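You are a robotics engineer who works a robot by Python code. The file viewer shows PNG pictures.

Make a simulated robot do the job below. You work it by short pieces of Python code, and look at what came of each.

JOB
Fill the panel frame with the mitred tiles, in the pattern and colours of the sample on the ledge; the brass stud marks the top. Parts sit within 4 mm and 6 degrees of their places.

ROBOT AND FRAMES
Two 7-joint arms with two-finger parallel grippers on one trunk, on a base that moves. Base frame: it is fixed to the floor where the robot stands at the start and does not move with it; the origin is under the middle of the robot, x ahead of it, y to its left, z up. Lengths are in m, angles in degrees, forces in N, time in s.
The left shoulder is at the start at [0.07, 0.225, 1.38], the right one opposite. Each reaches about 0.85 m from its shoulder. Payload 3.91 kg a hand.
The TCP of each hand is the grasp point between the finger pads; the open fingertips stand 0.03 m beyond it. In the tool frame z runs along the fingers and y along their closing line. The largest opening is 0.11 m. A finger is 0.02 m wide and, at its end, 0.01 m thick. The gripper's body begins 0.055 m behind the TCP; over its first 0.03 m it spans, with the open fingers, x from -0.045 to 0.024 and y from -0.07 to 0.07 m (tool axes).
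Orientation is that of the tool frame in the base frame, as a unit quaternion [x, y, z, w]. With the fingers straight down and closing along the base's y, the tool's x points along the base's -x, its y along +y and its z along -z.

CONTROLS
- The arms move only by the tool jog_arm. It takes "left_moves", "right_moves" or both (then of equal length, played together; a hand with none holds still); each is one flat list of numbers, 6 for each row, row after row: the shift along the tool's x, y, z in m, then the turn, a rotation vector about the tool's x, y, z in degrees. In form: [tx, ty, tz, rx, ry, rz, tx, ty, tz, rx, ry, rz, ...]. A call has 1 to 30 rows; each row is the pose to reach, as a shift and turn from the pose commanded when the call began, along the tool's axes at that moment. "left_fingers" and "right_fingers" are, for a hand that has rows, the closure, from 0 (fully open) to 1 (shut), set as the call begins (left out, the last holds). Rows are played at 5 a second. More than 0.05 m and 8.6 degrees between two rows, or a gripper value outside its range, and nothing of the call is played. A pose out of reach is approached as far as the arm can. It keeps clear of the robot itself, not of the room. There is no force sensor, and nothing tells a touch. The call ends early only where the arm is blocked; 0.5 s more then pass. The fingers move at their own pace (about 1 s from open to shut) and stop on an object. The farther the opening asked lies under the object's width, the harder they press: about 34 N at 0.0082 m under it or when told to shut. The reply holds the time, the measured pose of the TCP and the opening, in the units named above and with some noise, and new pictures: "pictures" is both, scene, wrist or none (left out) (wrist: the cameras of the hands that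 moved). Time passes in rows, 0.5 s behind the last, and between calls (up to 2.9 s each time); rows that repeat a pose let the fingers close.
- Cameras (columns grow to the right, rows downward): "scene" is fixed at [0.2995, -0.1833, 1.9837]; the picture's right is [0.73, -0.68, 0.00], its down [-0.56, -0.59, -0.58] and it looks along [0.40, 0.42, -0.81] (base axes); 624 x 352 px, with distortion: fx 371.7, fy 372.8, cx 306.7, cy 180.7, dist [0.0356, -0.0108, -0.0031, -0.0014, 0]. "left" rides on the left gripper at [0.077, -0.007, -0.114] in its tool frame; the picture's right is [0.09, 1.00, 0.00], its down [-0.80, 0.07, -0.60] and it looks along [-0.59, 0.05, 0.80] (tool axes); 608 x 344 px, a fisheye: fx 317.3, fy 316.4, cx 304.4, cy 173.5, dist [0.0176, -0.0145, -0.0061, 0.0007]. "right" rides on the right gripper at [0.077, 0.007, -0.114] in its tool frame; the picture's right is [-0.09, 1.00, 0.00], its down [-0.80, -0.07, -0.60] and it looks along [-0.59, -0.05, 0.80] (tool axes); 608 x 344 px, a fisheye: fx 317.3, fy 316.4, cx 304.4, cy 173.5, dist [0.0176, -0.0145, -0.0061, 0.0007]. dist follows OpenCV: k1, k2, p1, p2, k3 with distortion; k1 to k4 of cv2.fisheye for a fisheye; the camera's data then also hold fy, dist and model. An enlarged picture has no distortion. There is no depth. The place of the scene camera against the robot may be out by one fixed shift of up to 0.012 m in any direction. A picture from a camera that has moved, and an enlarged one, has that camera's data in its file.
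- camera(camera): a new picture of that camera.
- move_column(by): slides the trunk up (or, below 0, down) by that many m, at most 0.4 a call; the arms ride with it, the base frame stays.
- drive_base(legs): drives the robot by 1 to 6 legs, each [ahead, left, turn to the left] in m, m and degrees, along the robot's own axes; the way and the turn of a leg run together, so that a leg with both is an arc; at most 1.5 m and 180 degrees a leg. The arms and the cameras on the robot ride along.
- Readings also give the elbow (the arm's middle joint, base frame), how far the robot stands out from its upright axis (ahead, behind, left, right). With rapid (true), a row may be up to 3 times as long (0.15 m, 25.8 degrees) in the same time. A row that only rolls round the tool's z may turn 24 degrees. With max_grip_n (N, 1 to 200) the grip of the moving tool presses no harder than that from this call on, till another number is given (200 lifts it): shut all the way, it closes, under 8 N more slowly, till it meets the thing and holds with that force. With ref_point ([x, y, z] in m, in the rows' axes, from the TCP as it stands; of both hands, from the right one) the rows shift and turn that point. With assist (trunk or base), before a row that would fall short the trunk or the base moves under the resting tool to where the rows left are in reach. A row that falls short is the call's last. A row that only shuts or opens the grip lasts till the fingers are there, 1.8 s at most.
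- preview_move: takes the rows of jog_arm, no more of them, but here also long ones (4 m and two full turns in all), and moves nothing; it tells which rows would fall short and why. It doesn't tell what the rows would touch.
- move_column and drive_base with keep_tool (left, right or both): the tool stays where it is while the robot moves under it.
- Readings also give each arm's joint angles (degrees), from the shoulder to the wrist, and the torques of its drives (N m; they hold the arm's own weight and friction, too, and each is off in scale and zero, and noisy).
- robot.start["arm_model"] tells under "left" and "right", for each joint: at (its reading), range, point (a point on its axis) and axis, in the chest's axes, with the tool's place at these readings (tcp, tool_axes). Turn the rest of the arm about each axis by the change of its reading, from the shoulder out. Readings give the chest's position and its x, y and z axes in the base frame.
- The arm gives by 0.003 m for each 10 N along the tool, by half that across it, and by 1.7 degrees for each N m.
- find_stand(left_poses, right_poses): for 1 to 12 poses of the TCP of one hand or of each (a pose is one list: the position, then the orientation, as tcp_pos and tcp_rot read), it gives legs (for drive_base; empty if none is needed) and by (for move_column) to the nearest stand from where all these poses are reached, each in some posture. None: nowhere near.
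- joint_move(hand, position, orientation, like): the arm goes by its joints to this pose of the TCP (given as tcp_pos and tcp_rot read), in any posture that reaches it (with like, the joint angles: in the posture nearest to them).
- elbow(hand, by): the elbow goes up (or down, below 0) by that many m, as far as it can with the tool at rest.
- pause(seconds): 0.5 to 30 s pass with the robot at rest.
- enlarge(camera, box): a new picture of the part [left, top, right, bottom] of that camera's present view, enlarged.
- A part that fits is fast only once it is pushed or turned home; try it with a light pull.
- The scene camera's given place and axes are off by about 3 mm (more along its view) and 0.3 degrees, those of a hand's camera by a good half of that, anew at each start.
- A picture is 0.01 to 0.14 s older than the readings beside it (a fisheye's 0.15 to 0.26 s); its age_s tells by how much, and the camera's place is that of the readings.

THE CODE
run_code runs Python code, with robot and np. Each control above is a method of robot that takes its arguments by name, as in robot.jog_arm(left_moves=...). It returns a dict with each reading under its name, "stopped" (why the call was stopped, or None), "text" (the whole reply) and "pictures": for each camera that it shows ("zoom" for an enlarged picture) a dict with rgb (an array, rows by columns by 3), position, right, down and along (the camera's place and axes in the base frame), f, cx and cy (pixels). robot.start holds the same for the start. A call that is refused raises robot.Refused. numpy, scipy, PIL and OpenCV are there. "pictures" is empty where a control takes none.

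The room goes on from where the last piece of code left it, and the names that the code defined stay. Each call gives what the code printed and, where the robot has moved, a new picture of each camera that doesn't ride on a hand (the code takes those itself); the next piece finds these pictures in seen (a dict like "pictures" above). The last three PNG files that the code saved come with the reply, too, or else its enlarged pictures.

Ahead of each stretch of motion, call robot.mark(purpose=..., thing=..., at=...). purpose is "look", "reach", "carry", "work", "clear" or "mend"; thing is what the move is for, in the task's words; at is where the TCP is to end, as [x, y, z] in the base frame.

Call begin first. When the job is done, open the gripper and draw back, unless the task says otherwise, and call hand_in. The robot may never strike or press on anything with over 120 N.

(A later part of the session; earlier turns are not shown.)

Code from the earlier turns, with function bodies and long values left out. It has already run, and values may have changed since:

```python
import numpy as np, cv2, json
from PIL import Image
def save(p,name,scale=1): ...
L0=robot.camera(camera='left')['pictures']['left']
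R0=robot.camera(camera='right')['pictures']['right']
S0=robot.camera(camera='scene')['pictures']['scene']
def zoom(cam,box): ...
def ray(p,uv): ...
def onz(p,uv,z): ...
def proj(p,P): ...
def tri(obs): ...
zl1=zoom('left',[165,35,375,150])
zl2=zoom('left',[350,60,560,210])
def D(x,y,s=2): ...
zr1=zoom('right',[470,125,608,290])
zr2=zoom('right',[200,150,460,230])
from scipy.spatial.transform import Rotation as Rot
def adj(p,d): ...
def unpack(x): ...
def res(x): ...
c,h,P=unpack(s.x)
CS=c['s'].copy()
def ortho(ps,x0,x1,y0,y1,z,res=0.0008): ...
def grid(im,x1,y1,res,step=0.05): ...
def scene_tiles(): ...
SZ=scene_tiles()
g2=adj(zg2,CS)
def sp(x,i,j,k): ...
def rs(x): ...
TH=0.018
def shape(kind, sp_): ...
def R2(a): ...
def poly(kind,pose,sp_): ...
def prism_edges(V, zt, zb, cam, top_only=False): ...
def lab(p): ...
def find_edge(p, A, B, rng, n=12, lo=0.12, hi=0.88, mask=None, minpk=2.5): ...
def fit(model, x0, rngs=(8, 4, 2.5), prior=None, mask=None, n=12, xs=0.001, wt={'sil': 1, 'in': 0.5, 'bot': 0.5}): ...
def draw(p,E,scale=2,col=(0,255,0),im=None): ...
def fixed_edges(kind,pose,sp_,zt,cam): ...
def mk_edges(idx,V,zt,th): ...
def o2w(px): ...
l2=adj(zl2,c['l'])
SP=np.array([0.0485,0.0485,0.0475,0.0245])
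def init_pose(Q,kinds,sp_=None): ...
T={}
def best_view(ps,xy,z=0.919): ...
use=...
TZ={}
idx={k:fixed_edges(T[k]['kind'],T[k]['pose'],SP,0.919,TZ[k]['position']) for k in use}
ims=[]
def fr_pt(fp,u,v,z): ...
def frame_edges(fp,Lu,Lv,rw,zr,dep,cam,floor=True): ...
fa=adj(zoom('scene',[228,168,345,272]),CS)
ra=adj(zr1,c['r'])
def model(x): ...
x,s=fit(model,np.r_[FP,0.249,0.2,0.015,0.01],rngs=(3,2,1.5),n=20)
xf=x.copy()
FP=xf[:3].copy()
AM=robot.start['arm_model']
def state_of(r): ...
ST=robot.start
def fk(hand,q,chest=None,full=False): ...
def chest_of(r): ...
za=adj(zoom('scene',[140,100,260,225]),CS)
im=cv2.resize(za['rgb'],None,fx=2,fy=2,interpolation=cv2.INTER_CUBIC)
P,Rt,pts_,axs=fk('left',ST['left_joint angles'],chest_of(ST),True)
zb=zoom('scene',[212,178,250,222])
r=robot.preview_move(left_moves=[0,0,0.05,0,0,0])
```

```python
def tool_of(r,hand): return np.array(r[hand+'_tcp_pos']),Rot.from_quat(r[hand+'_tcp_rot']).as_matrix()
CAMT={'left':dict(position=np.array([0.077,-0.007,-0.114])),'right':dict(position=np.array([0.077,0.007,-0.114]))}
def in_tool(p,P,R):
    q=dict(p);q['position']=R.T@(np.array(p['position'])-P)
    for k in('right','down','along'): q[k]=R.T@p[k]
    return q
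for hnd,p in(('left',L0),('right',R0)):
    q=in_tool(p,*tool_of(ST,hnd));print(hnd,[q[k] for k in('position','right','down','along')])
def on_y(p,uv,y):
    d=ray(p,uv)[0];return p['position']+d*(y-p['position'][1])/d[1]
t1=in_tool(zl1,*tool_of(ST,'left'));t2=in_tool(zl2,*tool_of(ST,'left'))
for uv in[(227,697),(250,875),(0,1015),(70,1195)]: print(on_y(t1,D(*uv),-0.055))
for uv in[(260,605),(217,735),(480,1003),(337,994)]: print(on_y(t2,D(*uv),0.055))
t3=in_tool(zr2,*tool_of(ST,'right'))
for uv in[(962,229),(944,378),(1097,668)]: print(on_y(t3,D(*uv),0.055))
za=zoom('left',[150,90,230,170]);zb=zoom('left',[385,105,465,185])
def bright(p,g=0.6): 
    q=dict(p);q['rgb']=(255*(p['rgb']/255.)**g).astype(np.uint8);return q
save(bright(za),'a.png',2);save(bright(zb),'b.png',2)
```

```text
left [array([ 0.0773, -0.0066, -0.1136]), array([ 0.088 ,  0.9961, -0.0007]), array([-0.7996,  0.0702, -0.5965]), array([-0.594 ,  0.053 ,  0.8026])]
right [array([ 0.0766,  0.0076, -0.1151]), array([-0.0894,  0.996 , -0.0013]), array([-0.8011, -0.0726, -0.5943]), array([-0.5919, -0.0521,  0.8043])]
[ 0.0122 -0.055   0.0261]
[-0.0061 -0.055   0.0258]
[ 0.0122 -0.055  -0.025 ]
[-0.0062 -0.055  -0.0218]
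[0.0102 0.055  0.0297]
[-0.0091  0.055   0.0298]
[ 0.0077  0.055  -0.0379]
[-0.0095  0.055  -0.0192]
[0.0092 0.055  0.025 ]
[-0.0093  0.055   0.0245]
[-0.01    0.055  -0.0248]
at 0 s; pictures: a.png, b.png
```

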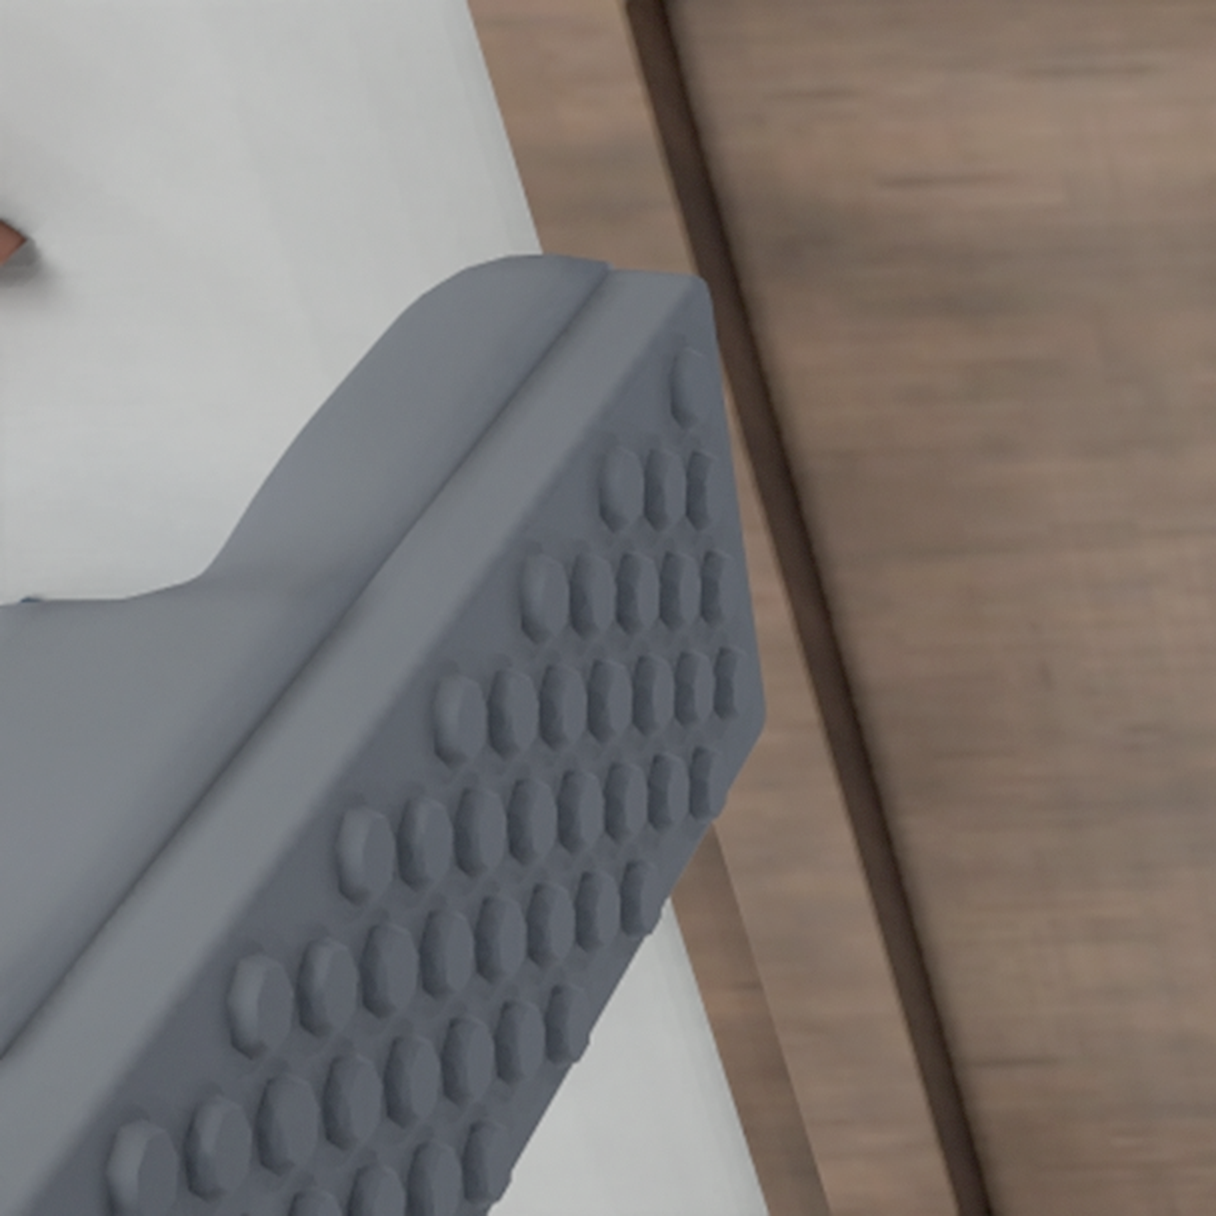

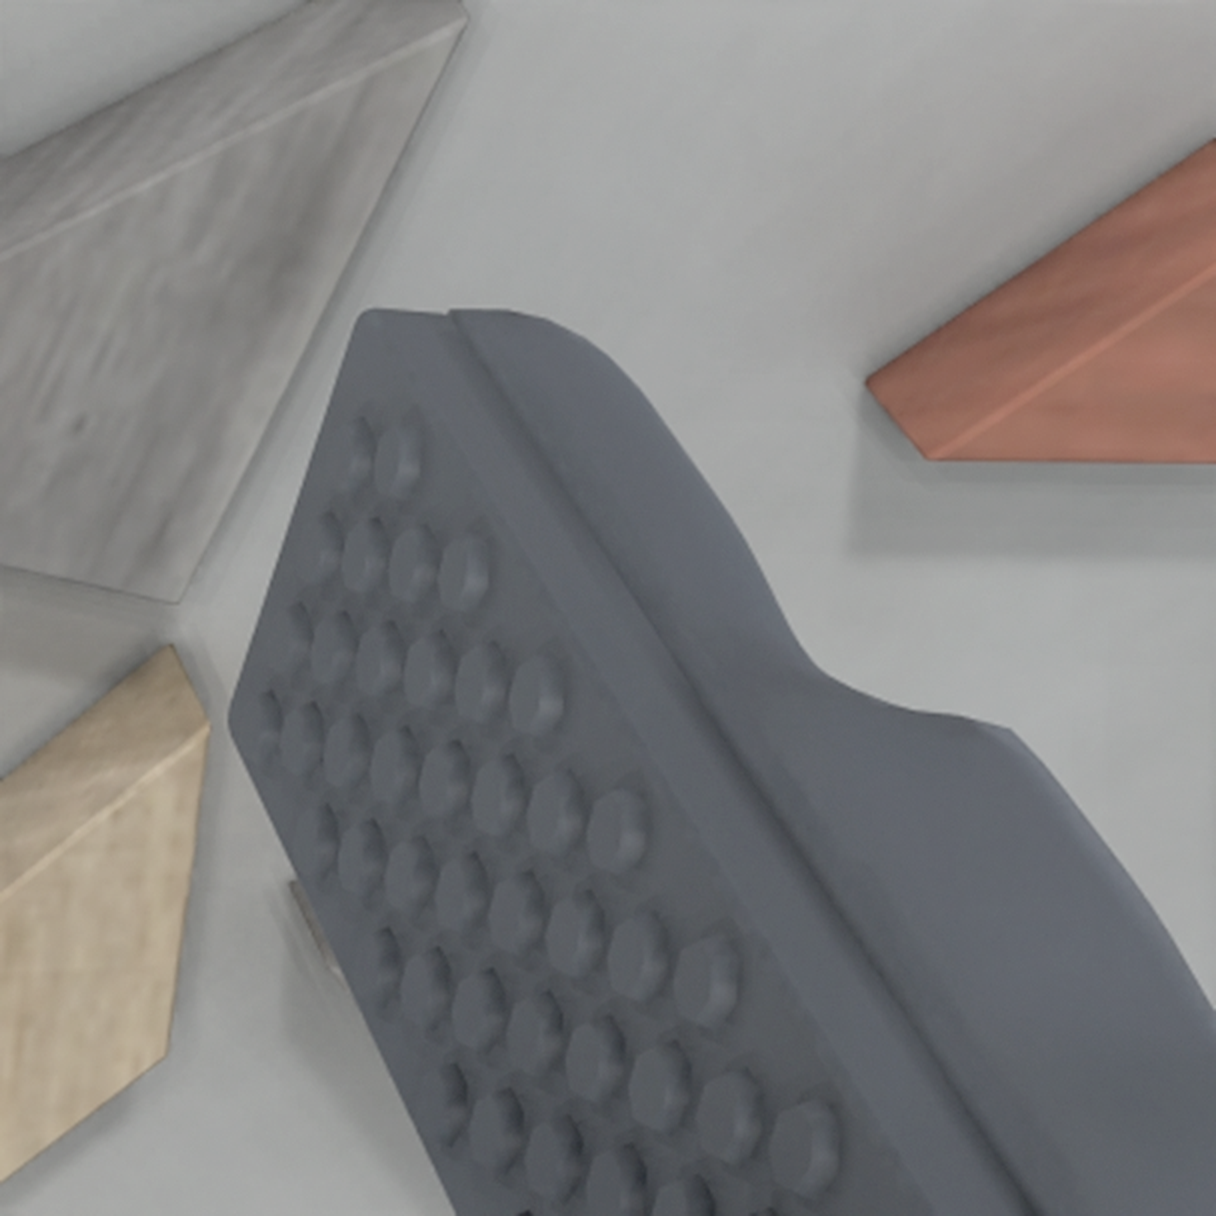

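```python
SP=np.array([0.0492,0.0488,0.0492,0.0244]);TH=0.0185
def fit_tile(ps,kind,pose,zt=0.919,rngs=(6,3,2),mask=None,n=10,freez=False,skip=()):
    ix=[[e for e in fixed_edges(kind,pose,SP,zt,p['position']) if (j,e[0]) not in skip] for j,p in enumerate(ps)]
    def model(x):
        V=poly(kind,x[:3],SP);z=x[3] if freez else zt
        return [(p,*e) for p,i in zip(ps,ix) for e in mk_edges(i,V,z,TH)]
    x,s=fit(model,np.r_[pose,zt] if freez else pose,rngs=rngs,mask=mask,n=n,xs=np.array([1e-3,1e-3,2e-2,1e-3])[:4 if freez else 3])
    return x,np.sqrt(np.mean(s.fun**2)),model(x)
for k in('greyD','red4','brownH','brownG'):
    x,e,E=fit_tile([l2],T[k]['kind'],T[k]['pose']);print(k,x-T[k]['pose'],e);T[k]['pose']=x
a=onz(g2,[D(600,548),D(645,575),D(812,562)],0.919)[:,:2];print(a,np.linalg.norm(np.diff(a,axis=0),axis=1))
b=onz(ra,[D(953,888),D(903,944),D(722,964)],0.919)[:,:2];print(b,np.linalg.norm(np.diff(b,axis=0),axis=1))
dv=a[1]-a[0];an=np.arctan2(dv[1],dv[0])
po=np.r_[(a[0]+a[1])/2+R2(an)@[0,SP[0]/2],an]
x,e,E=fit_tile([g2,ra],'Q',po,rngs=(5,3,2),skip=[(0,3)]);print(po,x,e)
T['brownB']={'kind':'Q','pose':x}
Image.fromarray(draw(g2,[q for q in E if q[0] is g2])).save('a.png');Image.fromarray(draw(ra,[q for q in E if q[0] is ra])).save('b.png')
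def w2f(xy): return R2(-FP[2])@(np.array(xy)[:2]-FP[:2])
for k,t in T.items(): print(k,t['kind'],w2f(t['pose']),round((np.degrees(t['pose'][2]-FP[2])+180)%360-180))
```

```text
greyD [-0.0002 -0.0006 -0.002 ] 0.18656610183772462
red4 [ 0.0001 -0.0009 -0.0065] 0.15234641948965955
brownH [ 0.0003 -0.0002  0.0052] 0.06498277634551498
brownG [0.0011 0.0008 0.0043] 0.15883734228036683
[[0.8661 0.6419]
 [0.87   0.6179]
 [0.9246 0.5767]] [0.0244 0.0684]
[[0.8651 0.6409]
 [0.912  0.6499]
 [0.9234 0.5773]] [0.0477 0.0735]
[ 0.8923  0.6339 -1.4088] [ 0.891   0.6339 -1.4079] 0.3690202190826311
red1 \ [0.2287 0.0595] 70
cream1 / [ 0.2217 -0.1181] 40
red2 / [ 0.1972 -0.2856] -177
blue1 \ [ 0.1747 -0.3937] 143
blue2 / [ 0.0293 -0.3823] -12
cream2 \ [-0.0852 -0.3666] 125
red3 / [-0.119  -0.2288] -89
blue3 / [-0.0305 -0.1846] -63
blue4 \ [0.1858 0.2046] 104
cream3 \ [0.1261 0.3763] 84
cream4 / [0.0484 0.1748] 2
greyE P [ 0.0783 -0.1834] 14
greyF Q [ 0.0417 -0.2819] -16
greyC Q [0.0693 0.2745] -143
brownA P [0.2252 0.4223] -114
greyD P [-0.0355  0.1712] 164
red4 \ [-0.0539  0.3217] 87
brownH Q [-0.0378  0.4137] 179
brownG P [0.0376 0.3867] -120
brownB Q [0.2563 0.2822] -88
at 0 s; pictures: a.png, b.png
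```

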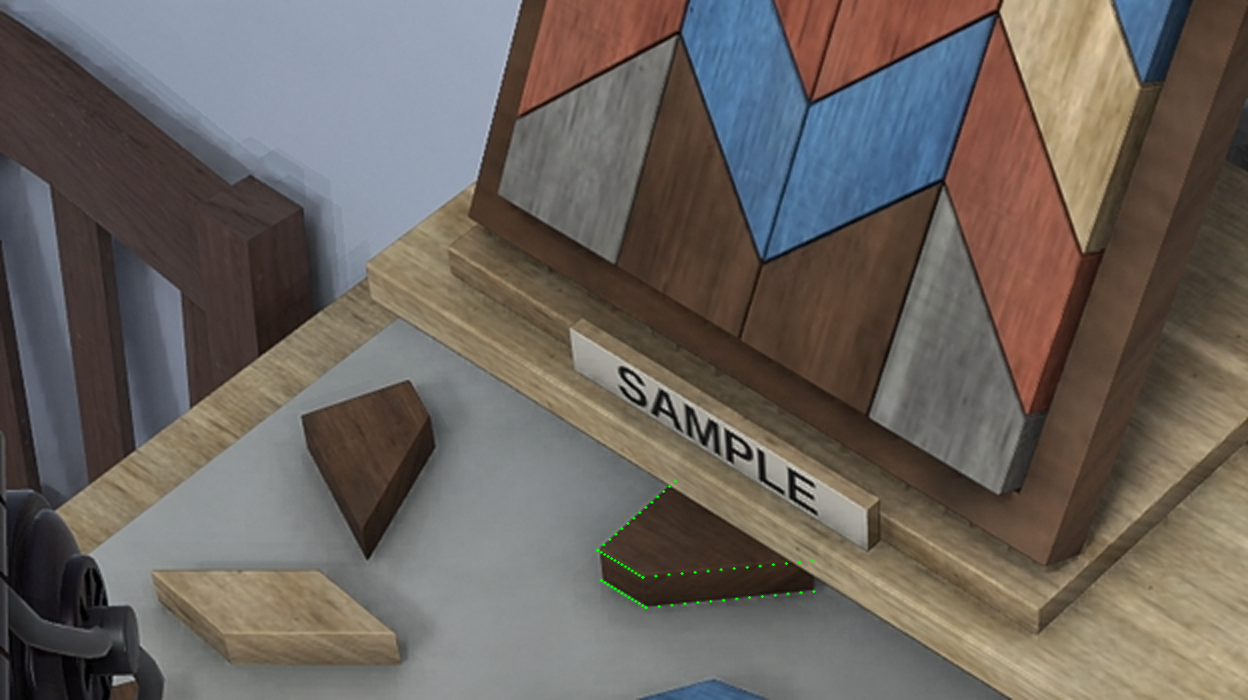

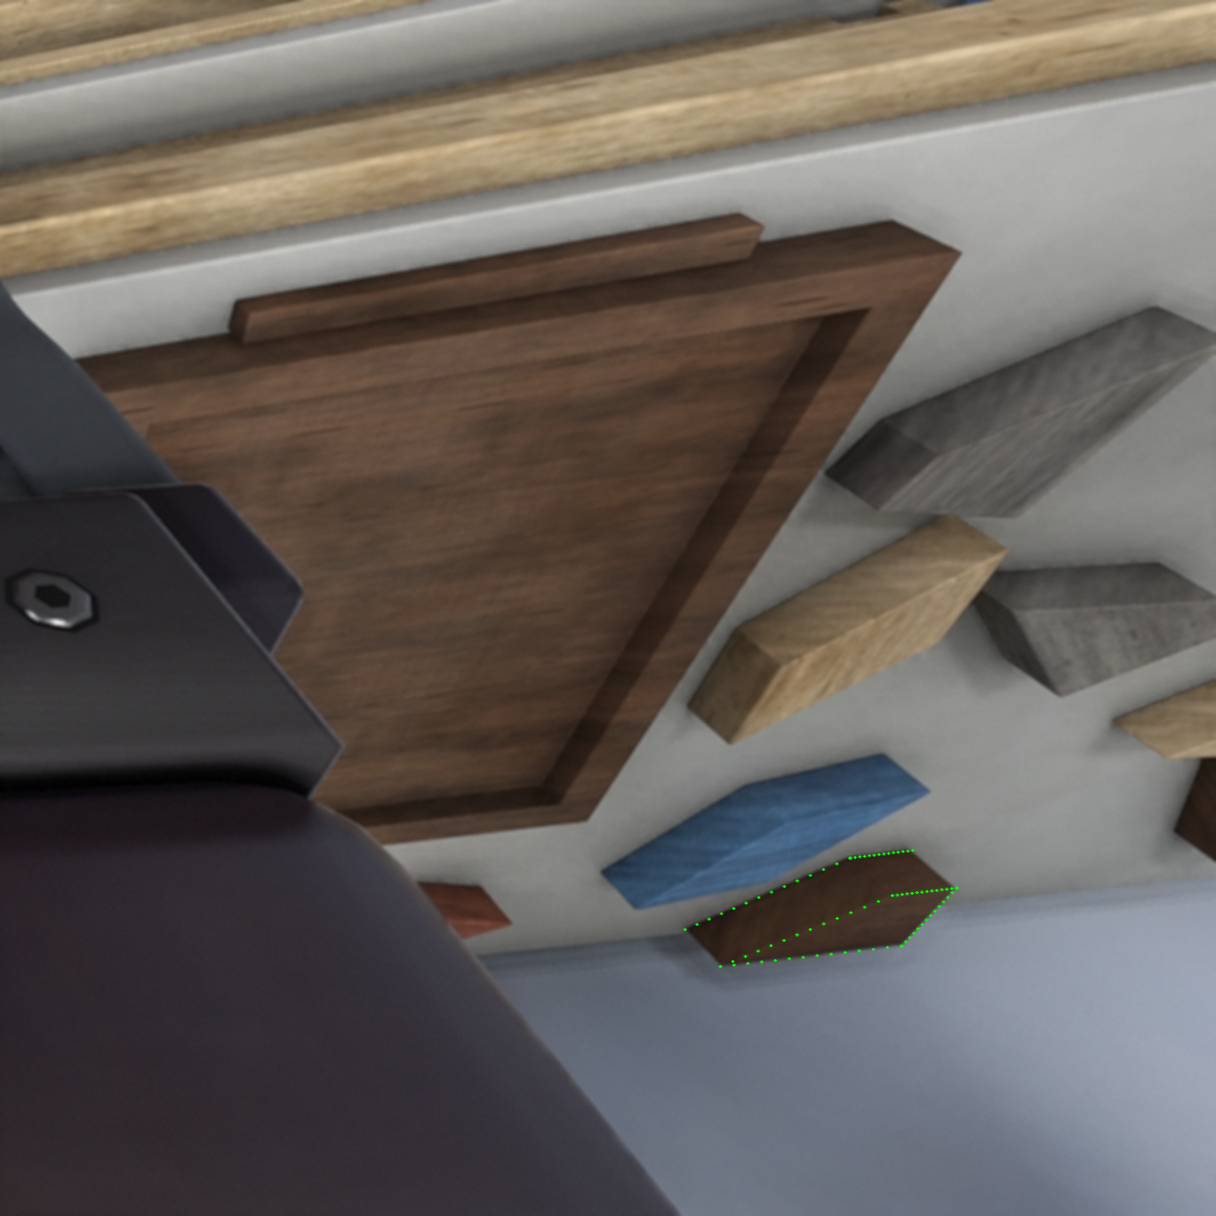

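```python
import time
def tool_R(psi,al,roll=0.):
    h=np.array([np.cos(psi),np.sin(psi),0]);Zv=np.array([0,0,1.])
    z=-np.cos(al)*Zv+np.sin(al)*h;x=np.cos(al)*h+np.sin(al)*Zv
    R=np.c_[x,np.cross(z,x),z]
    return Rot.from_rotvec(h*roll).as_matrix()@R
def jac(hand,q,chest):
    P,R,pts,axs=fk(hand,q,chest,True)
    return P,R,pts,np.vstack([np.cross(axs,P-pts).T,axs.T])
def ik(hand,P,R,q,chest,it=40,lim=True):
    q=np.array(q,float);rg=np.array(AM[hand]['range'])
    for i in range(it):
        p,r,pts,J=jac(hand,q,chest)
        e=np.r_[P-p,cv2.Rodrigues(R@r.T)[0].ravel()*0.3];J[3:]*=0.3
        if np.linalg.norm(e)<2e-4: return q,pts
        dq=J.T@np.linalg.solve(J@J.T+1e-4*np.eye(6),e);m=np.abs(dq).max()
        if m>0.4: dq*=0.4/m
        q=q+np.degrees(dq)
        if lim: q=np.clip(q,rg[:,0],rg[:,1])
    return None,None
def margin(hand,q):
    rg=np.array(AM[hand]['range']);return np.minimum(q-rg[:,0],rg[:,1]-q).min()
LEDGE=np.array([[0.085,0.32],[-0.245,0.245],[1.183,1.215]]);SAMP=np.array([[0.085,0.32],[-0.14,0.14],[1.2,1.52]]);WALL=0.303
def boxd(Pn,B): return np.linalg.norm(np.maximum(0,np.maximum(B[:,0]-Pn,Pn-B[:,1])),axis=1)
def spheres(pts,P,R):
    S=[];
    for t in np.linspace(0,1,7): S.append((*(pts[3]+t*(pts[4]-pts[3])),0.05))
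    for t in np.linspace(0,1,5): S.append((*(pts[2]+t*(pts[3]-pts[2])),0.06))
    S.append((*pts[4],0.055));S.append((*pts[5],0.048));S.append((*pts[6],0.042))
    S.append((*(P+R@[0.08,0,-0.125]),0.028))
    for y in(-0.03,0.03): S.append((*(P+R@[0,y,-0.08]),0.03))
    return np.array(S)
def clear(S,F=True):
    # S in frame coords (u,v,z,r)
    return min((boxd(S[:,:3],LEDGE)-S[:,3]).min(),(boxd(S[:,:3],SAMP)-S[:,3]).min()),(WALL-S[:,0]-S[:,3]).min(),(S[:,2]-S[:,3]-0.93).min()
def manifold(hand,P,R,chest,seeds=6,rs=np.random.RandomState(0)):
    rg=np.array(AM[hand]['range']);sols=[]
    base=[[30,40,0,80,0,0,0],[0,90,30*(1 if hand=='left' else -1),80,-30,0,0],AM[hand]['at']]
    for k in range(seeds):
        q0=np.array(base[k],float) if k<3 else rs.uniform(rg[:,0],rg[:,1])*0.7
        if k<3: q0[6]=0
        q,pts=ik(hand,P,R,q0,chest)
        if q is None: continue
        if any(np.abs(q-s[0]).max()<10 for s in sols): continue
        sols.append((q,pts))
        for sg in(1,-1):
            qq=q.copy();prev=None
            for st in range(45):
                J=jac(hand,qq,chest)[3];nv=np.linalg.svd(J)[2][-1]
                if prev is None: nv=nv*sg
                elif nv@prev<0: nv=-nv
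                prev=nv;q2,pts=ik(hand,P,R,qq+nv*10,chest,it=6,lim=False)
                if q2 is None or margin(hand,q2)<0: break
                qq=q2;sols.append((qq,pts))
    return sols
def chest_at(u,v,z,hd=0): return (np.array([u+0.007,v,z]),Rot.from_euler('z',hd,degrees=True).as_matrix())
def evalpose(hand,uv,psi,al,chest,ztip=0.915,roll=0):
    R=tool_R(np.radians(psi),np.radians(al),np.radians(roll));P=np.r_[uv,ztip]-R@[-0.01 if al>0 else 0,0,0.03]
    sols=manifold(hand,P,R,chest)
    if not sols: return None
    cl=np.array([clear(spheres(p,P,R)) for q,p in sols]);mg=np.array([margin(hand,q) for q,p in sols]);i=int(np.argmax(mg))
    return mg[i],cl[i],cl[:,0].min(),cl[:,0].max(),sols[i][0],sols[i][1][3]
t0=time.time()
picks={'red1':('left',-65),'cream1':('right',-5),'red2':('right',-42),'blue1':('right',8),'blue2':('right',-57),'cream2':('right',-10),'red3':('right',46),'blue3':('right',72),'blue4':('left',-31),'cream3':('left',-51),'cream4':('left',-43),'greyE':('right',14),'greyF':('right',-16),'greyC':('left',37),'brownA':('left',-114),'greyD':('left',-16),'red4':('left',-48),'brownH':('left',-1),'brownG':('left',60),'brownB':('left',-88)}
ch=chest_at(-0.56,0,1.25)
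for k,(hnd,psi) in picks.items():
    for al in(0,20,40):
        r=evalpose(hnd,w2f(T[k]['pose']),psi,al,ch)
        print(k,hnd,psi,al,None if r is None else (round(r[0]),np.round(r[1][:2],3),round(r[2],3),round(r[3],3),np.round(r[4])))
print(time.time()-t0)
```

```text
red1 left -65 0 None
red1 left -65 20 None
red1 left -65 40 None
cream1 right -5 0 None
cream1 right -5 20 None
cream1 right -5 40 (35, array([-0.001,  0.084]), np.float64(-0.011), np.float64(0.045), array([ 71.,  12., -70.,  44., -43., -39., -81.]))
red2 right -42 0 None
red2 right -42 20 (27, array([0.006, 0.054]), np.float64(-0.015), np.float64(0.008), array([  63.,    5.,  -14.,   29.,   -2.,  -77., -133.]))
red2 right -42 40 (42, array([0.009, 0.101]), np.float64(-0.03), np.float64(0.045), array([ 63.,  19., -51.,  46., -42., -65., -71.]))
blue1 right 8 0 None
blue1 right 8 20 (31, array([0.084, 0.069]), np.float64(0.048), np.float64(0.12), array([ 58.,   8.,  19.,  38.,  14., -78., 139.]))
blue1 right 8 40 (48, array([0.144, 0.131]), np.float64(0.084), np.float64(0.148), array([ 82.,  50., -98.,  59., -36.,   1., -87.]))
blue2 right -57 0 (16, array([0.074, 0.202]), np.float64(0.073), np.float64(0.087), array([ 103.,   39., -128.,   61.,  -68.,   23.,  -10.]))
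blue2 right -57 20 (17, array([0.066, 0.229]), np.float64(0.066), np.float64(0.088), array([ 106.,   42., -128.,   78.,  -67.,   -3.,    2.]))
blue2 right -57 40 (22, array([0.113, 0.253]), np.float64(0.07), np.float64(0.113), array([  21.,   34.,  -21.,   96.,   -0.,  -93., -107.]))
cream2 right -10 0 (14, array([0.154, 0.281]), np.float64(0.154), np.float64(0.156), array([ 116.,   59., -133.,   97.,  -68.,   10.,  -45.]))
cream2 right -10 20 (25, array([0.181, 0.329]), np.float64(0.181), np.float64(0.181), array([-41., 120.,  16., 115., -43.,  -7., -37.]))
cream2 right -10 40 (20, array([0.221, 0.39 ]), np.float64(0.221), np.float64(0.221), array([-16.,  45.,  17., 124., -60., -51., -90.]))
red3 right 46 0 (18, array([0.157, 0.338]), np.float64(0.147), np.float64(0.159), array([ 112.,   47., -127.,  111.,  -66.,    7.,  -75.]))
red3 right 46 20 (24, array([0.176, 0.372]), np.float64(0.176), np.float64(0.176), array([  90.,   71., -101.,  120.,  -60.,   -7.,  -89.]))
red3 right 46 40 (20, array([0.215, 0.414]), np.float64(0.215), np.float64(0.215), array([ -11.,   58.,    6.,  124.,  -64.,  -14., -119.]))
blue3 right 72 0 (18, array([0.076, 0.275]), np.float64(0.061), np.float64(0.077), array([ 106.,   31., -123.,   88.,  -66.,   15., -105.]))
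blue3 right 72 20 (29, array([0.1  , 0.284]), np.float64(0.088), np.float64(0.1), array([  99.,   49., -113.,   96.,  -55.,   12., -113.]))
blue3 right 72 40 (42, array([0.127, 0.294]), np.float64(0.127), np.float64(0.127), array([  84.,   63., -101.,   98.,  -42.,   19., -123.]))
blue4 left -31 0 None
blue4 left -31 20 (21, array([-0.055,  0.062]), np.float64(-0.055), np.float64(0.01), array([  89.,    8., -125.,   23.,  -51.,   34.,  -89.]))
blue4 left -31 40 (46, array([0.028, 0.116]), np.float64(-0.009), np.float64(0.05), array([  84.,   36., -101.,   59.,  -35.,    7.,  -93.]))
cream3 left -51 0 (23, array([0.043, 0.099]), np.float64(0.026), np.float64(0.092), array([ 65.,  10.,   4.,  26.,  30., -92.,  88.]))
cream3 left -51 20 (28, array([0.068, 0.129]), np.float64(0.066), np.float64(0.113), array([ 66.,   7.,  28.,  30.,  54., -85.,  55.]))
cream3 left -51 40 (39, array([0.152, 0.163]), np.float64(0.152), np.float64(0.152), array([  86.,   47., -108.,   45.,  -40.,   41., -125.]))
cream4 left -43 0 None
cream4 left -43 20 (32, array([0.055, 0.204]), np.float64(0.035), np.float64(0.055), array([  99.,   38., -115.,   83.,  -51.,    8.,  -85.]))
cream4 left -43 40 (48, array([0.081, 0.249]), np.float64(0.081), np.float64(0.081), array([ 81.,  56., -97.,  95., -36.,  -2., -98.]))
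greyE right 14 0 (16, array([-0.025,  0.119]), np.float64(-0.045), np.float64(0.0), array([  98.,   11., -127.,   48.,  -68.,   29.,  -64.]))
greyE right 14 20 (30, array([0.041, 0.166]), np.float64(0.018), np.float64(0.043), array([  98.,   32., -115.,   78.,  -54.,    1.,  -57.]))
greyE right 14 40 (45, array([0.07 , 0.226]), np.float64(0.07), np.float64(0.07), array([  85.,   49., -102.,   96.,  -38.,  -24.,  -67.]))
greyF right -16 0 (18, array([0.008, 0.156]), np.float64(0.0), np.float64(0.02), array([ 104.,   29., -129.,   65.,  -66.,   24.,  -37.]))
greyF right -16 20 (24, array([0.071, 0.203]), np.float64(0.065), np.float64(0.075), array([ 102.,   43., -119.,   87.,  -60.,   -7.,  -31.]))
greyF right -16 40 (40, array([0.092, 0.263]), np.float64(0.092), np.float64(0.092), array([  14.,   26.,   -8.,  104.,  -39.,  -74., -112.]))
greyC left 37 0 (16, array([-0.021,  0.142]), np.float64(-0.029), np.float64(-0.007), array([ 100.,   23., -127.,   53.,  -68.,   27.,  -21.]))
greyC left 37 20 (21, array([0.033, 0.18 ]), np.float64(0.015), np.float64(0.042), array([ 103.,   31., -125.,   75.,  -63.,   -1.,   -8.]))
greyC left 37 40 (30, array([0.072, 0.23 ]), np.float64(0.067), np.float64(0.072), array([ 32.,  28., -25.,  90., -49., -85., -75.]))
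brownA left -114 0 None
brownA left -114 20 None
brownA left -114 40 None
greyD left -16 0 None
greyD left -16 20 (27, array([0.1 , 0.28]), np.float64(0.1), np.float64(0.1), array([ 101.,   46., -115.,  107.,  -57.,  -11.,  -47.]))
greyD left -16 40 (26, array([0.148, 0.34 ]), np.float64(0.148), np.float64(0.148), array([ 24.,  51., -33., 118., -56., -47., -87.]))
red4 left -48 0 (8, array([0.115, 0.275]), np.float64(0.11), np.float64(0.115), array([-57., 139.,  29.,  95., -51.,  21., -90.]))
red4 left -48 20 (28, array([0.13 , 0.308]), np.float64(0.13), np.float64(0.13), array([ 101.,   70., -115.,  101.,  -56.,    7., -107.]))
red4 left -48 40 (40, array([0.181, 0.347]), np.float64(0.181), np.float64(0.181), array([  31.,   83.,  -45.,  104.,  -43.,   11., -120.]))
brownH left -1 0 (14, array([0.145, 0.233]), np.float64(0.143), np.float64(0.152), array([ 108.,   55., -127.,   79.,  -70.,   14.,  -68.]))
brownH left -1 20 (26, array([0.184, 0.281]), np.float64(0.184), np.float64(0.184), array([ 101.,   75., -114.,   97.,  -58.,   -6.,  -69.]))
brownH left -1 40 (34, array([0.218, 0.344]), np.float64(0.204), np.float64(0.218), array([-15.,  68.,   9., 110., -48., -26., -94.]))
brownG left 60 0 None
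brownG left 60 20 (17, array([0.057, 0.222]), np.float64(0.057), np.float64(0.082), array([ 104.,   41., -127.,   74.,  -67.,   -2.,    3.]))
brownG left 60 40 (21, array([0.102, 0.241]), np.float64(0.102), np.float64(0.102), array([  24.,   33.,  -22.,   92.,   -1.,  -94., -105.]))
brownB left -88 0 None
brownB left -88 20 None
brownB left -88 40 None
6.525960683822632
at 0 s; pictures: none, as the robot has not moved
```

```python
def bfk(hand,Q,cp,cR):
    m=AM[hand];N=len(Q);dq=np.radians(Q-np.array(m['at']));R=np.broadcast_to(cR,(N,3,3)).copy();t=np.broadcast_to(cp,(N,3)).copy()
    pts=np.zeros((N,7,3));axs=np.zeros((N,7,3))
    for i in range(7):
        a=np.array(m['axis'][i]);a=a/np.linalg.norm(a);p=np.array(m['point'][i])
        pts[:,i]=R@p+t;axs[:,i]=R@a
        K=np.array([[0,-a[2],a[1]],[a[2],0,-a[0]],[-a[1],a[0],0]])
        Ri=np.eye(3)+np.sin(dq[:,i])[:,None,None]*K+(1-np.cos(dq[:,i]))[:,None,None]*(K@K)
        R=R@Ri;t=pts[:,i]-R@p
    tc=np.array(m['tcp']);return R@tc+t,R@np.array(m['tool_axes']).T,pts,axs
def bik(hand,P,R,Q,cp,cR,it=45,null=0.0):
    rg=np.array(AM[hand]['range']);Q=Q.copy()
    for k in range(it):
        p,r,pts,axs=bfk(hand,Q,cp,cR)
        J=np.concatenate([np.cross(axs,p[:,None]-pts),axs*0.3],2).transpose(0,2,1)
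        e=np.c_[P-p,Rot.from_matrix(R@r.transpose(0,2,1)).as_rotvec()*0.3]
        g=np.zeros_like(Q)
        if null and k<it-8: g=null*(np.exp(-(Q-rg[:,0])/15)-np.exp(-(rg[:,1]-Q)/15))
        e2=e-np.einsum('nij,nj->ni',J,g)
        dq=g+np.einsum('nji,nj->ni',J,np.linalg.solve(J@J.transpose(0,2,1)+2e-4*np.eye(6),e2[...,None])[...,0])
        dq*=np.minimum(1,0.4/np.maximum(np.abs(dq).max(1),1e-9))[:,None]
        Q=np.clip(Q+np.degrees(dq),rg[:,0],rg[:,1])
    ok=np.linalg.norm(e,axis=1)<1e-3
    return Q,ok,pts,np.minimum(Q-rg[:,0],rg[:,1]-Q).min(1)
def bclear(pts,P,R):
    C=[pts[:,3]+t*(pts[:,4]-pts[:,3]) for t in np.linspace(0,1,6)]+[pts[:,5],pts[:,6],P+R@np.array([0.08,0,-0.125])]
    rr=[.055,.05,.05,.05,.05,.055,.048,.042,.028]
    return np.min([np.minimum(boxd(c_,LEDGE),boxd(c_,SAMP))-r for c_,r in zip(C,rr)],0)
SLOT={}
cols={1:(0.075,'/'),2:(0.025,'\\'),3:(-0.025,'/'),4:(-0.075,'\\')}
colours={1:['brown','blue','cream','red','grey'],2:['grey','cream','red','blue','brown'],3:['grey','cream','red','blue','brown'],4:['brown','blue','cream','red','grey']}
for ci,(v,kd) in cols.items():
    tk='P' if kd=='/' else 'Q'
    for ri,u in enumerate([0.1124,0.05,0,-0.05,-0.1124]):
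        SLOT[(ci,ri+1)]=dict(kind=kd if 0<ri<4 else tk,colour=colours[ci][ri],pose=np.array([u,v,np.pi if ri==0 else 0.]))
GO={'/':-45,'\\':45,'P':0,'Q':0}
def wrap(a): return (a+180)%360-180
SEEDS=np.array([[100,40,-115,80,-55,0,0],[20,30,-20,90,-20,-80,-100],[-30,110,20,100,-50,0,-60],[60,10,10,35,20,-80,100]],float)
def options(k):
    t=T[k];th=np.degrees(t['pose'][2]-FP[2]);out=[]
    for sk,s_ in SLOT.items():
        if s_['kind']!=t['kind'] or not k.startswith(s_['colour']): continue
        for f1 in(0,180):
            for f2 in((0,180) if t['kind'] in '/\\' else (f1,)):
                p1=wrap(th+GO[t['kind']]+f1);p2=wrap(np.degrees(s_['pose'][2])+GO[t['kind']]+f2)
                if abs(p1)<=120 and abs(p2)<=100: out.append((sk,p1,p2))
    return out
def score(hand,poses,ch):
    Rs=np.array([tool_R(np.radians(ps),np.radians(al)) for uv,z,ps,al in poses]);Ps=np.array([np.r_[uv,z]-R@[-0.01,0,0.03] for (uv,z,ps,al),R in zip(poses,Rs)])
    n=len(SEEDS);Rr=np.repeat(Rs,n,0);Pr=np.repeat(Ps,n,0);Q0=np.tile(SEEDS,(len(poses),1))
    Q,ok,pts,mg=bik(hand,Pr,Rr,Q0,*ch,null=0.3);cl=bclear(pts,Pr,Rr)
    sc=np.where(ok,np.minimum(mg,cl*1000),-99).reshape(-1,n);i=sc.argmax(1);j=np.arange(len(poses))*n+i
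    return sc.max(1),Q[j],cl[j]
ALS=[0,15,30,40,50]
t0=time.time();RES={}
stands=[(-0.53,v,z,hd) for v,hd in((-0.15,0),(0,0),(0.15,0),(0.3,0),(0.3,-20),(0.45,-20)) for z in(1.2,1.32)]
for st in stands:
    for hnd in('left','right'):
        keys=[];poses=[]
        for k in T:
            for sk,p1,p2 in options(k):
                for al in ALS:
                    keys.append((k,sk,round(p1),round(p2),al));poses+=[(w2f(T[k]['pose']),0.92,p1,al),(SLOT[sk]['pose'][:2],0.945,p2,al)]
        sc,Q,cl=score(hnd,poses,chest_at(*st))
        for i,ky in enumerate(keys): RES[(st,hnd)+ky]=(sc[2*i],sc[2*i+1])
print(time.time()-t0)
print(' '*8,*['%12s'%(s_[1:],) for s_ in stands])
for k in T:
    row=[]
    for st in stands:
        b=max(((min(v),ky) for ky,v in RES.items() if ky[0]==st and ky[2]==k),key=lambda z:z[0])
        row.append('%4d %s%d%d a%02d'%(b[0],b[1][1][0],*b[1][3],b[1][6]))
    print('%-7s'%k,*row)
```

```text
19.292722463607788
         (-0.15, 1.2, 0) (-0.15, 1.32, 0)  (0, 1.2, 0) (0, 1.32, 0) (0.15, 1.2, 0) (0.15, 1.32, 0) (0.3, 1.2, 0) (0.3, 1.32, 0) (0.3, 1.2, -20) (0.3, 1.32, -20) (0.45, 1.2, -20) (0.45, 1.32, -20)
red1      14 l44 a30  -99 l23 a00   11 l23 a30  -99 l23 a00  -99 l23 a00  -99 l23 a00   25 r23 a50  -99 l23 a00  -99 l23 a00  -99 l23 a00  -99 l23 a00  -99 l23 a00
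cream1    33 l32 a50   34 l13 a50   12 l13 a50   13 r32 a40   12 r13 a30   18 r32 a40   18 r32 a50   30 r32 a50   23 r32 a50  -99 l13 a00  -99 l13 a00  -99 l13 a00
red2      24 l33 a50   16 l14 a50   11 r33 a30    7 r33 a40   14 r14 a30   14 r33 a40   15 r33 a50   28 r33 a50  -99 l14 a00  -99 l14 a00  -99 l14 a00  -99 l14 a00
blue1     43 r42 a50   47 r42 a50   38 r42 a40   45 r42 a50   39 r42 a40   38 r42 a50  -99 l24 a00  -99 l24 a00  -99 l24 a00  -99 l24 a00  -99 l24 a00  -99 l24 a00
blue2     27 l12 a50   24 l12 a50    9 r34 a15   17 r34 a00   12 r34 a30   19 r34 a00   13 r12 a15   25 r34 a40   16 r12 a50   28 r34 a50  -99 l12 a00  -99 l12 a00
cream2    14 r43 a15   21 r43 a30   24 r43 a15   24 r43 a15   27 r22 a40   40 r43 a30   40 r43 a40   43 r22 a40   44 r22 a50   42 r22 a50   33 r22 a50  -99 l22 a00
red3      18 l33 a00   18 l33 a00   15 r33 a15   18 r33 a00   20 r14 a00   17 r14 a15   15 r33 a50   28 r33 a50   19 r33 a50   32 r33 a50   16 r14 a50   23 r33 a15
blue3     37 l12 a50   34 l12 a30   31 l12 a50   24 l12 a50   15 r12 a15   18 r34 a00   13 r12 a15   19 r12 a50   12 r12 a50   18 r34 a00   22 r12 a50   24 r12 a30
blue4     12 l24 a30   14 l42 a30   11 l24 a30    9 l24 a30    6 r24 a50    6 l24 a30   29 r42 a50   30 r24 a50    0 r24 a50    0 l24 a30   22 r24 a50   16 r24 a50
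cream3    16 l43 a15  -99 l22 a00   14 l22 a15   14 l22 a15    0 l22 a40  -99 l22 a00  -99 l22 a00  -99 l22 a00  -99 l22 a00  -14 l22 a00  -99 l22 a00  -99 l22 a00
cream4    38 l32 a40   45 l32 a40   38 l32 a40   46 l32 a50   38 l13 a40   45 l13 a40   26 l13 a50   27 l13 a50   33 l13 a50   44 l13 a40   23 l13 a50   36 r13 a50
greyE     12 l15 a15   13 l15 a15   18 r15 a15   20 r15 a40   19 r15 a15   21 r15 a15   12 r15 a15   19 r15 a15   21 r15 a15   27 r15 a30   15 r15 a50  -99 l15 a00
greyF     18 r45 a15   20 r45 a40   16 r45 a15   21 r45 a15   12 r45 a15   19 r45 a15   16 r45 a00   26 r45 a15   24 r45 a30   32 r45 a30   34 r45 a50  -99 l45 a00
greyC     38 l21 a50   47 l21 a50   23 l21 a50   36 l21 a50   38 r21 a50   37 r21 a50   38 r21 a50   47 r21 a50   35 r21 a50   32 r21 a50   45 r21 a50   45 r21 a50
brownA     5 l11 a50  -99 l11 a00   36 l11 a50  -99 l11 a00   27 l11 a50  -99 l11 a00    5 r11 a50  -99 l11 a00   10 l11 a30   27 l11 a50  -99 l11 a00  -99 l11 a00
greyD     23 l31 a30   31 l31 a40   20 l31 a30   25 l31 a40   16 r31 a30   22 r31 a40   17 r31 a30   29 r31 a40   25 r31 a50   38 r31 a50   28 r31 a40   37 r31 a50
red4      18 l44 a15   17 l44 a15   16 l23 a15   17 l23 a00    0 l23 a00    4 l23 a30   15 r23 a15   17 r23 a00    1 l23 a15    4 r23 a30   16 r23 a15   18 r23 a00
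brownH    39 l41 a50   44 l41 a50   22 l41 a50   29 l41 a50    1 l41 a50  -99 l41 a00   18 r41 a50   28 r41 a50    8 r41 a50    9 r41 a50   32 r41 a50   36 r41 a50
brownG    31 l11 a50   44 l11 a50   15 l11 a50   27 l11 a40   25 r11 a50   22 r11 a50   38 r11 a50   46 r11 a50   23 r11 a50   19 r11 a50   43 r11 a50   39 r11 a50
brownB   -99 l25 a00  -99 l25 a00  -99 l25 a00  -99 l25 a00  -99 l25 a00  -99 l25 a00  -99 l25 a00  -99 l25 a00    2 l25 a50  -99 l25 a00  -99 l25 a00  -99 l25 a00
at 0 s; pictures: none, as the robot has not moved
```

```python
def options(k):
    t=T[k];th=np.degrees(t['pose'][2]-FP[2]);out=[]
    for sk,s_ in SLOT.items():
        if s_['kind']!=t['kind'] or not k.startswith(s_['colour']): continue
        for f1 in(0,180):
            for f2 in((0,180) if t['kind'] in '/\\' else (f1,)):
                out.append((sk,wrap(th+GO[t['kind']]+f1),wrap(np.degrees(s_['pose'][2])+GO[t['kind']]+f2)))
    return out
SEEDS=np.array([[100,40,-115,80,-55,0,0],[100,40,-115,80,-55,0,130],[100,40,-115,80,-55,0,-130],[20,30,-20,90,-20,-80,-100],[-30,110,20,100,-50,0,-60],[-30,110,20,100,-50,0,100],[60,10,10,35,20,-80,100]],float)
ALS=[0,10,20,30,40,50]
def table(st,hnd,ks,top=4):
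    keys=[];poses=[]
    for k in ks:
        for sk,p1,p2 in options(k):
            for al in ALS:
                keys.append((k,sk,round(p1),round(p2),al));poses+=[(w2f(T[k]['pose']),0.92,p1,al),(SLOT[sk]['pose'][:2],0.945,p2,al)]
    sc,Q,cl=score(hnd,poses,chest_at(*st));sc=sc.reshape(-1,len(ALS),2)
    print('==',st,hnd)
    for i in range(len(sc)):
        if sc[i].min(1).max()>5: print('%-7s'%keys[i*len(ALS)][0],keys[i*len(ALS)][1:4],' '.join('%3d/%3d'%tuple(x) for x in sc[i]))
table((-0.55,-0.08,1.27,0),'left',['cream4','greyC','greyD','brownH','brownG','red4','cream3','blue4','red1','brownA','blue3','cream1'])
table((-0.55,-0.08,1.27,0),'right',['blue1','cream2','greyF','greyE','red3','blue2','blue3','red2','cream1'])
table((-0.53,0.25,1.27,0),'right',['blue1','cream2','greyF','greyE','red3','blue2','blue3','red2','cream1','red1','blue4','red4','cream3'])
print(w2f(onz(adj(S0,CS),(125,185),0.45)[0]),w2f(onz(adj(S0,CS),(158,230),0.0)[0]))
```

```text
(1, 3), -43, -45)   4/ 18  22/ 23  29/ 28  39/ 36  48/ 35  49/ 34
cream4  ((1, 3), -43, 135)   4/ 18  22/ 13  29/  0  39/-99  48/-99  49/-99
cream4  ((3, 2), -43, -45)   4/-14  22/ 10  29/ 30  39/ 37  48/ 45  49/ 43
greyC   ((2, 1), 37, 0)   8/-30  12/-28  20/  0  28/ 28  36/ 33  41/ 49
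greyC   ((4, 5), -143, 0)   6/ 23   3/ 23   3/ 21 -99/ 19 -99/ 20 -99/ 20
greyC   ((4, 5), 37, -180)   8/  3  12/  3  20/  9  28/ 12  36/  1  41/-99
greyD   ((1, 5), 164, 0)  16/ 18  12/ 19   8/ 19 -99/ 13 -99/  9 -99/  7
greyD   ((1, 5), -16, -180)  17/ 10  20/ 14  26/ 13  29/ 11  26/  0  22/-99
greyD   ((3, 1), -16, 0)  17/-30  20/-28  26/  0  29/ 26  26/ 33  22/ 47
brownH  ((2, 5), 179, 0)  11/ 20   6/ 21 -99/ 20 -99/ 16 -99/ 13 -99/ 11
brownH  ((2, 5), -1, -180)  12/  4  18/  9  27/ 13  40/ 12  42/  1  39/-99
brownH  ((4, 1), -1, 0)  12/-30  18/-28  27/  0  40/ 24  42/ 31  39/ 40
brownG  ((1, 1), 60, 0)  13/-30  15/-28  19/  0  25/ 29  29/ 33  32/ 48
brownG  ((3, 5), -120, 0)   9/ 22   5/ 22   4/ 21 -99/ 19 -99/ 15 -99/ 14
brownG  ((3, 5), 60, -180)  13/  0  15/  5  19/ 11  25/ 12  29/  2  32/-99
red4    ((2, 3), 132, 45)  12/ 19   8/ 17   4/ 15 -99/ 12 -99/  8 -99/  4
red4    ((2, 3), 132, -135)  12/ 16   8/ 12   4/  0 -99/ -3 -99/-14 -99/ -3
red4    ((2, 3), -48, 45)  12/ 19  17/ 17  24/ 15  34/ 12  46/  8  48/  4
red4    ((2, 3), -48, -135)  12/ 16  17/ 12  24/  0  34/ -3  46/-14  48/ -3
red4    ((4, 4), 132, 45)  12/ 21   8/ 18   4/ 14 -99/  9 -99/  1 -99/-99
red4    ((4, 4), 132, -135)  12/ 22   8/ 22   4/ 20 -99/ 17 -99/ 14 -99/ 12
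red4    ((4, 4), -48, 45)  12/ 21  17/ 18  24/ 14  34/  9  46/  1  48/-99
red4    ((4, 4), -48, -135)  12/ 22  17/ 22  24/ 20  34/ 17  46/ 14  48/ 12
cream3  ((2, 2), -51, 45) -99/-14  22/ 10  26/ 14  26/ 11  25/ 11  26/ 10
cream3  ((4, 3), 129, 45)  16/ 19 -99/ 16 -99/ 13 -99/  8 -99/  3 -99/  2
cream3  ((4, 3), 129, -135)  16/ 18 -99/ 16 -99/  0 -99/ -3 -99/-12 -99/ -3
cream3  ((4, 3), -51, 45) -99/ 19  22/ 16  26/ 13  26/  8  25/  3  26/  2
cream3  ((4, 3), -51, -135) -99/ 18  22/ 16  26/  0  26/ -3  25/-12  26/ -3
blue4   ((2, 4), -31, 45) -99/ 20 -15/ 18   4/ 16  20/ 12  29/  8  54/  2
blue4   ((2, 4), -31, -135) -99/ 20 -15/ 16   4/ 13  20/ 10  29/  6  54/  4
blue4   ((4, 2), -31, 45) -99/-14 -15/ 10   4/ 10  20/ 10  29/ 10  54/  9
blue3   ((1, 2), -108, -45)   4/-14  13/ 10  23/ 29  29/ 37  34/ 45  38/ 43
blue3   ((3, 4), -108, -45)   4/ 21  13/ 24  23/ 28  29/ 31  34/ 27  38/ 24
blue3   ((3, 4), -108, 135)   4/ 20  13/ 16  23/ 11  29/-99  34/-99  38/-99
blue3   ((3, 4), 72, -45)   7/ 21   3/ 24   2/ 28 -99/ 31 -99/ 27 -99/ 24
blue3   ((3, 4), 72, 135)   7/ 20   3/ 16   2/ 11 -99/-99 -99/-99 -99/-99
cream1  ((1, 3), -5, -45) -99/ 18 -99/ 23 -99/ 28 -99/ 36  14/ 35  22/ 34
cream1  ((3, 2), -5, -45) -99/-14 -99/ 10 -99/ 30 -99/ 37  14/ 45  22/ 43
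== (-0.55, -0.08, 1.27, 0) right
blue1   ((2, 4), -172, 45)   5/  5 -99/ 16 -99/ 26 -99/ 33 -99/ 41 -99/ 36
blue1   ((2, 4), -172, -135)   5/ 10 -99/-99 -99/-99 -99/-99 -99/-99 -99/-99
blue1   ((2, 4), 8, 45) -99/  5  25/ 16  29/ 26  38/ 33  47/ 41  56/ 36
blue1   ((4, 2), 8, 45) -99/-14  25/ 10  29/ 29  38/ 37  47/ 45  56/ 46
cream2  ((2, 2), 170, 45)  12/-99  11/  3   9/ 18   5/ 29 -99/ 38 -99/ 44
cream2  ((2, 2), -10, 45)  14/-99  16/  3  19/ 18  19/ 29  15/ 38  12/ 44
cream2  ((4, 3), 170, 45)  12/ 19  11/ 24   9/ 29   5/ 36 -99/ 40 -99/ 37
cream2  ((4, 3), 170, -135)  12/ 19  11/  9   9/-99   5/-99 -99/-99 -99/-99
cream2  ((4, 3), -10, 45)  14/ 19  16/ 24  19/ 29  19/ 36  15/ 40  12/ 37
cream2  ((4, 3), -10, -135)  14/ 19  16/  9  19/-99  19/-99  15/-99  12/-99
greyF   ((4, 5), -16, 0)   3/ 23  19/ 23  21/ 21  27/ 19  36/ 19  36/ 21
greyE   ((1, 5), 14, 0)  -5/  1   8/  4  27/ 10  33/ 13  43/ 16  44/ 16
red3    ((1, 4), -134, 135)  18/-99  16/  0  13/  4   9/  8   0/ 11 -99/ 12
red3    ((1, 4), 46, 135)  19/-99  22/  0  21/  4  18/  8  15/ 11  15/ 12
red3    ((3, 3), -134, -45)  18/ 12  16/  8  13/  5   9/  5   0/  4 -99/  3
red3    ((3, 3), -134, 135)  18/ 10  16/ 13  13/  0   9/ -3   0/ -9 -99/  2
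red3    ((3, 3), 46, -45)  19/ 12  22/  8  21/  5  18/  5  15/  4  15/  3
red3    ((3, 3), 46, 135)  19/ 10  22/ 13  21/  0  18/ -3  15/ -9  15/  2
blue2   ((3, 4), -57, -45)  15/ 18  15/ 12  13/  6  14/  0  16/-99  16/-99
blue2   ((3, 4), -57, 135)  15/ 15  15/ 20  13/ 22  14/ 19  16/ 17  16/ 16
blue2   ((3, 4), 123, -45)   2/ 18   3/ 12   6/  6 -99/  0 -99/-99 -99/-99
blue2   ((3, 4), 123, 135)   2/ 15   3/ 20   6/ 22 -99/ 19 -99/ 17 -99/ 16
blue3   ((3, 4), -108, -45)  20/ 18  15/ 12   9/  6   1/  0 -99/-99 -99/-99
blue3   ((3, 4), -108, 135)  20/ 15  15/ 20   9/ 22   1/ 19 -99/ 17 -99/ 16
blue3   ((3, 4), 72, -45)  20/ 18  25/ 12  31/  6  38/  0  43/-99  43/-99
blue3   ((3, 4), 72, 135)  20/ 15  25/ 20  31/ 22  38/ 19  43/ 17  43/ 16
red2    ((1, 4), -42, 135) -99/-99 -99/  0   0/  4  11/  8  33/ 11  37/ 12
red2    ((3, 3), -42, -45) -99/ 12 -99/  8   0/  5  11/  5  33/  4  37/  3
cream1  ((3, 2), -5, -45) -99/-14 -99/  5 -99/  8   2/ 10  23/ 11  29/ 10
== (-0.53, 0.25, 1.27, 0) right
cream2  ((2, 2), -10, 45)  11/-14  25/ 10  39/ 28  43/ 36  42/ 44  40/ 42
cream2  ((4, 3), 170, 45)  16/ 14   4/ 18 -99/ 24 -99/ 34 -99/ 41 -99/ 42
cream2  ((4, 3), 170, -135)  16/ 13   4/  9 -99/-12 -99/-99 -99/-99 -99/-99
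cream2  ((4, 3), -10, 45)  11/ 14  25/ 18  39/ 24  43/ 34  42/ 41  40/ 42
cream2  ((4, 3), -10, -135)  11/ 13  25/  9  39/-12  43/-99  42/-99  40/-99
greyF   ((4, 5), -16, 0)  17/ 17  19/ 22  26/ 17  37/ 11  51/  7  50/  5
greyF   ((4, 5), 164, -180)  10/ 20   7/ 13 -99/  5 -99/  2 -99/-99 -99/-99
greyE   ((1, 5), 14, 0)  -5/ 17   8/ 17  28/ 14  39/  9  52/  6  53/  3
red3    ((1, 4), -134, -45)  30/ 17  20/ 16  12/ 14   3/ 12 -99/  9 -99/  4
red3    ((1, 4), -134, 135)  30/ 15  20/ 10  12/  6   3/  4 -99/  0 -99/-20
red3    ((1, 4), 46, -45)  26/ 17  35/ 16  22/ 14  34/ 12  39/  9  42/  4
red3    ((1, 4), 46, 135)  26/ 15  35/ 10  22/  6  34/  4  39/  0  42/-20
red3    ((3, 3), -134, -45)  30/ 15  20/ 14  12/ 13   3/ 12 -99/ 16 -99/ 17
red3    ((3, 3), 46, -45)  26/ 15  35/ 14  22/ 13  34/ 12  39/ 16  42/ 17
red3    ((3, 3), 46, 135)  26/-99  35/  1  22/-11  34/-39  39/-99  42/  5
blue2   ((1, 2), -57, -45)  13/-14  29/ 10  33/ 15  40/ 12  47/ 12  54/ 12
blue2   ((3, 4), -57, -45)  13/ 13  29/ 13  33/ 11  40/ 10  47/ 14  54/ 14
blue2   ((3, 4), -57, 135)  13/  3  29/  0  33/  2  40/  7  47/-18  54/-99
blue2   ((3, 4), 123, -45)  20/ 13 -99/ 13 -99/ 11 -99/ 10 -99/ 14 -99/ 14
blue3   ((1, 2), -108, -45)  12/-14   8/ 10   5/ 15   2/ 12 -99/ 12 -99/ 12
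blue3   ((1, 2), 72, -45)  12/-14  16/ 10  20/ 15  17/ 12  16/ 12  19/ 12
blue3   ((3, 4), -108, -45)  12/ 13   8/ 13   5/ 11   2/ 10 -99/ 14 -99/ 14
blue3   ((3, 4), 72, -45)  12/ 13  16/ 13  20/ 11  17/ 10  16/ 14  19/ 14
blue3   ((3, 4), 72, 135)  12/  3  16/  0  20/  2  17/  7  16/-18  19/-99
red2    ((1, 4), -42, -45) -99/ 17 -99/ 16 -99/ 14  10/ 12  38/  9  51/  4
red2    ((3, 3), -42, -45) -99/ 15 -99/ 14 -99/ 13  10/ 12  38/ 16  51/ 17
red2    ((3, 3), -42, 135) -99/-99 -99/  1 -99/-11  10/-39  38/-99  51/  5
cream1  ((1, 3), -5, -45) -99/ 18 -99/ 16 -11/ 15   6/ 12  28/  9  55/  7
cream1  ((3, 2), -5, -45) -99/-14 -99/ 10 -11/ 14   6/ 14  28/ 18  55/ 20
blue4   ((2, 4), -31, 45) -99/ 16 -99/ 19  -6/ 25  15/ 26  21/ 24  24/ 24
blue4   ((4, 2), -31, 45) -99/-14 -99/ 10  -6/ 26  15/ 34  21/ 45  24/ 51
red4    ((2, 3), 132, 45)  14/ 17  20/ 21  24/ 26  25/ 35  23/ 33  21/ 33
red4    ((2, 3), 132, -135)  14/ 16  20/ 12  24/ -1  25/-99  23/-99  21/-99
red4    ((2, 3), -48, 45)  16/ 17  10/ 21   3/ 26   0/ 35 -99/ 33 -99/ 33
red4    ((2, 3), -48, -135)  16/ 16  10/ 12   3/ -1   0/-99 -99/-99 -99/-99
red4    ((4, 4), 132, 45)  14/ 12  20/ 18  24/ 25  25/ 33  23/ 32  21/ 34
red4    ((4, 4), 132, -135)  14/ 12  20/  8  24/  5  25/  0  23/-99  21/-99
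red4    ((4, 4), -48, 45)  16/ 12  10/ 18   3/ 25   0/ 33 -99/ 32 -99/ 34
red4    ((4, 4), -48, -135)  16/ 12  10/  8   3/  5   0/  0 -99/-99 -99/-99
[-0.1884  0.9404] [-0.1859  0.9187]
at 0 s; pictures: none, as the robot has not moved
```

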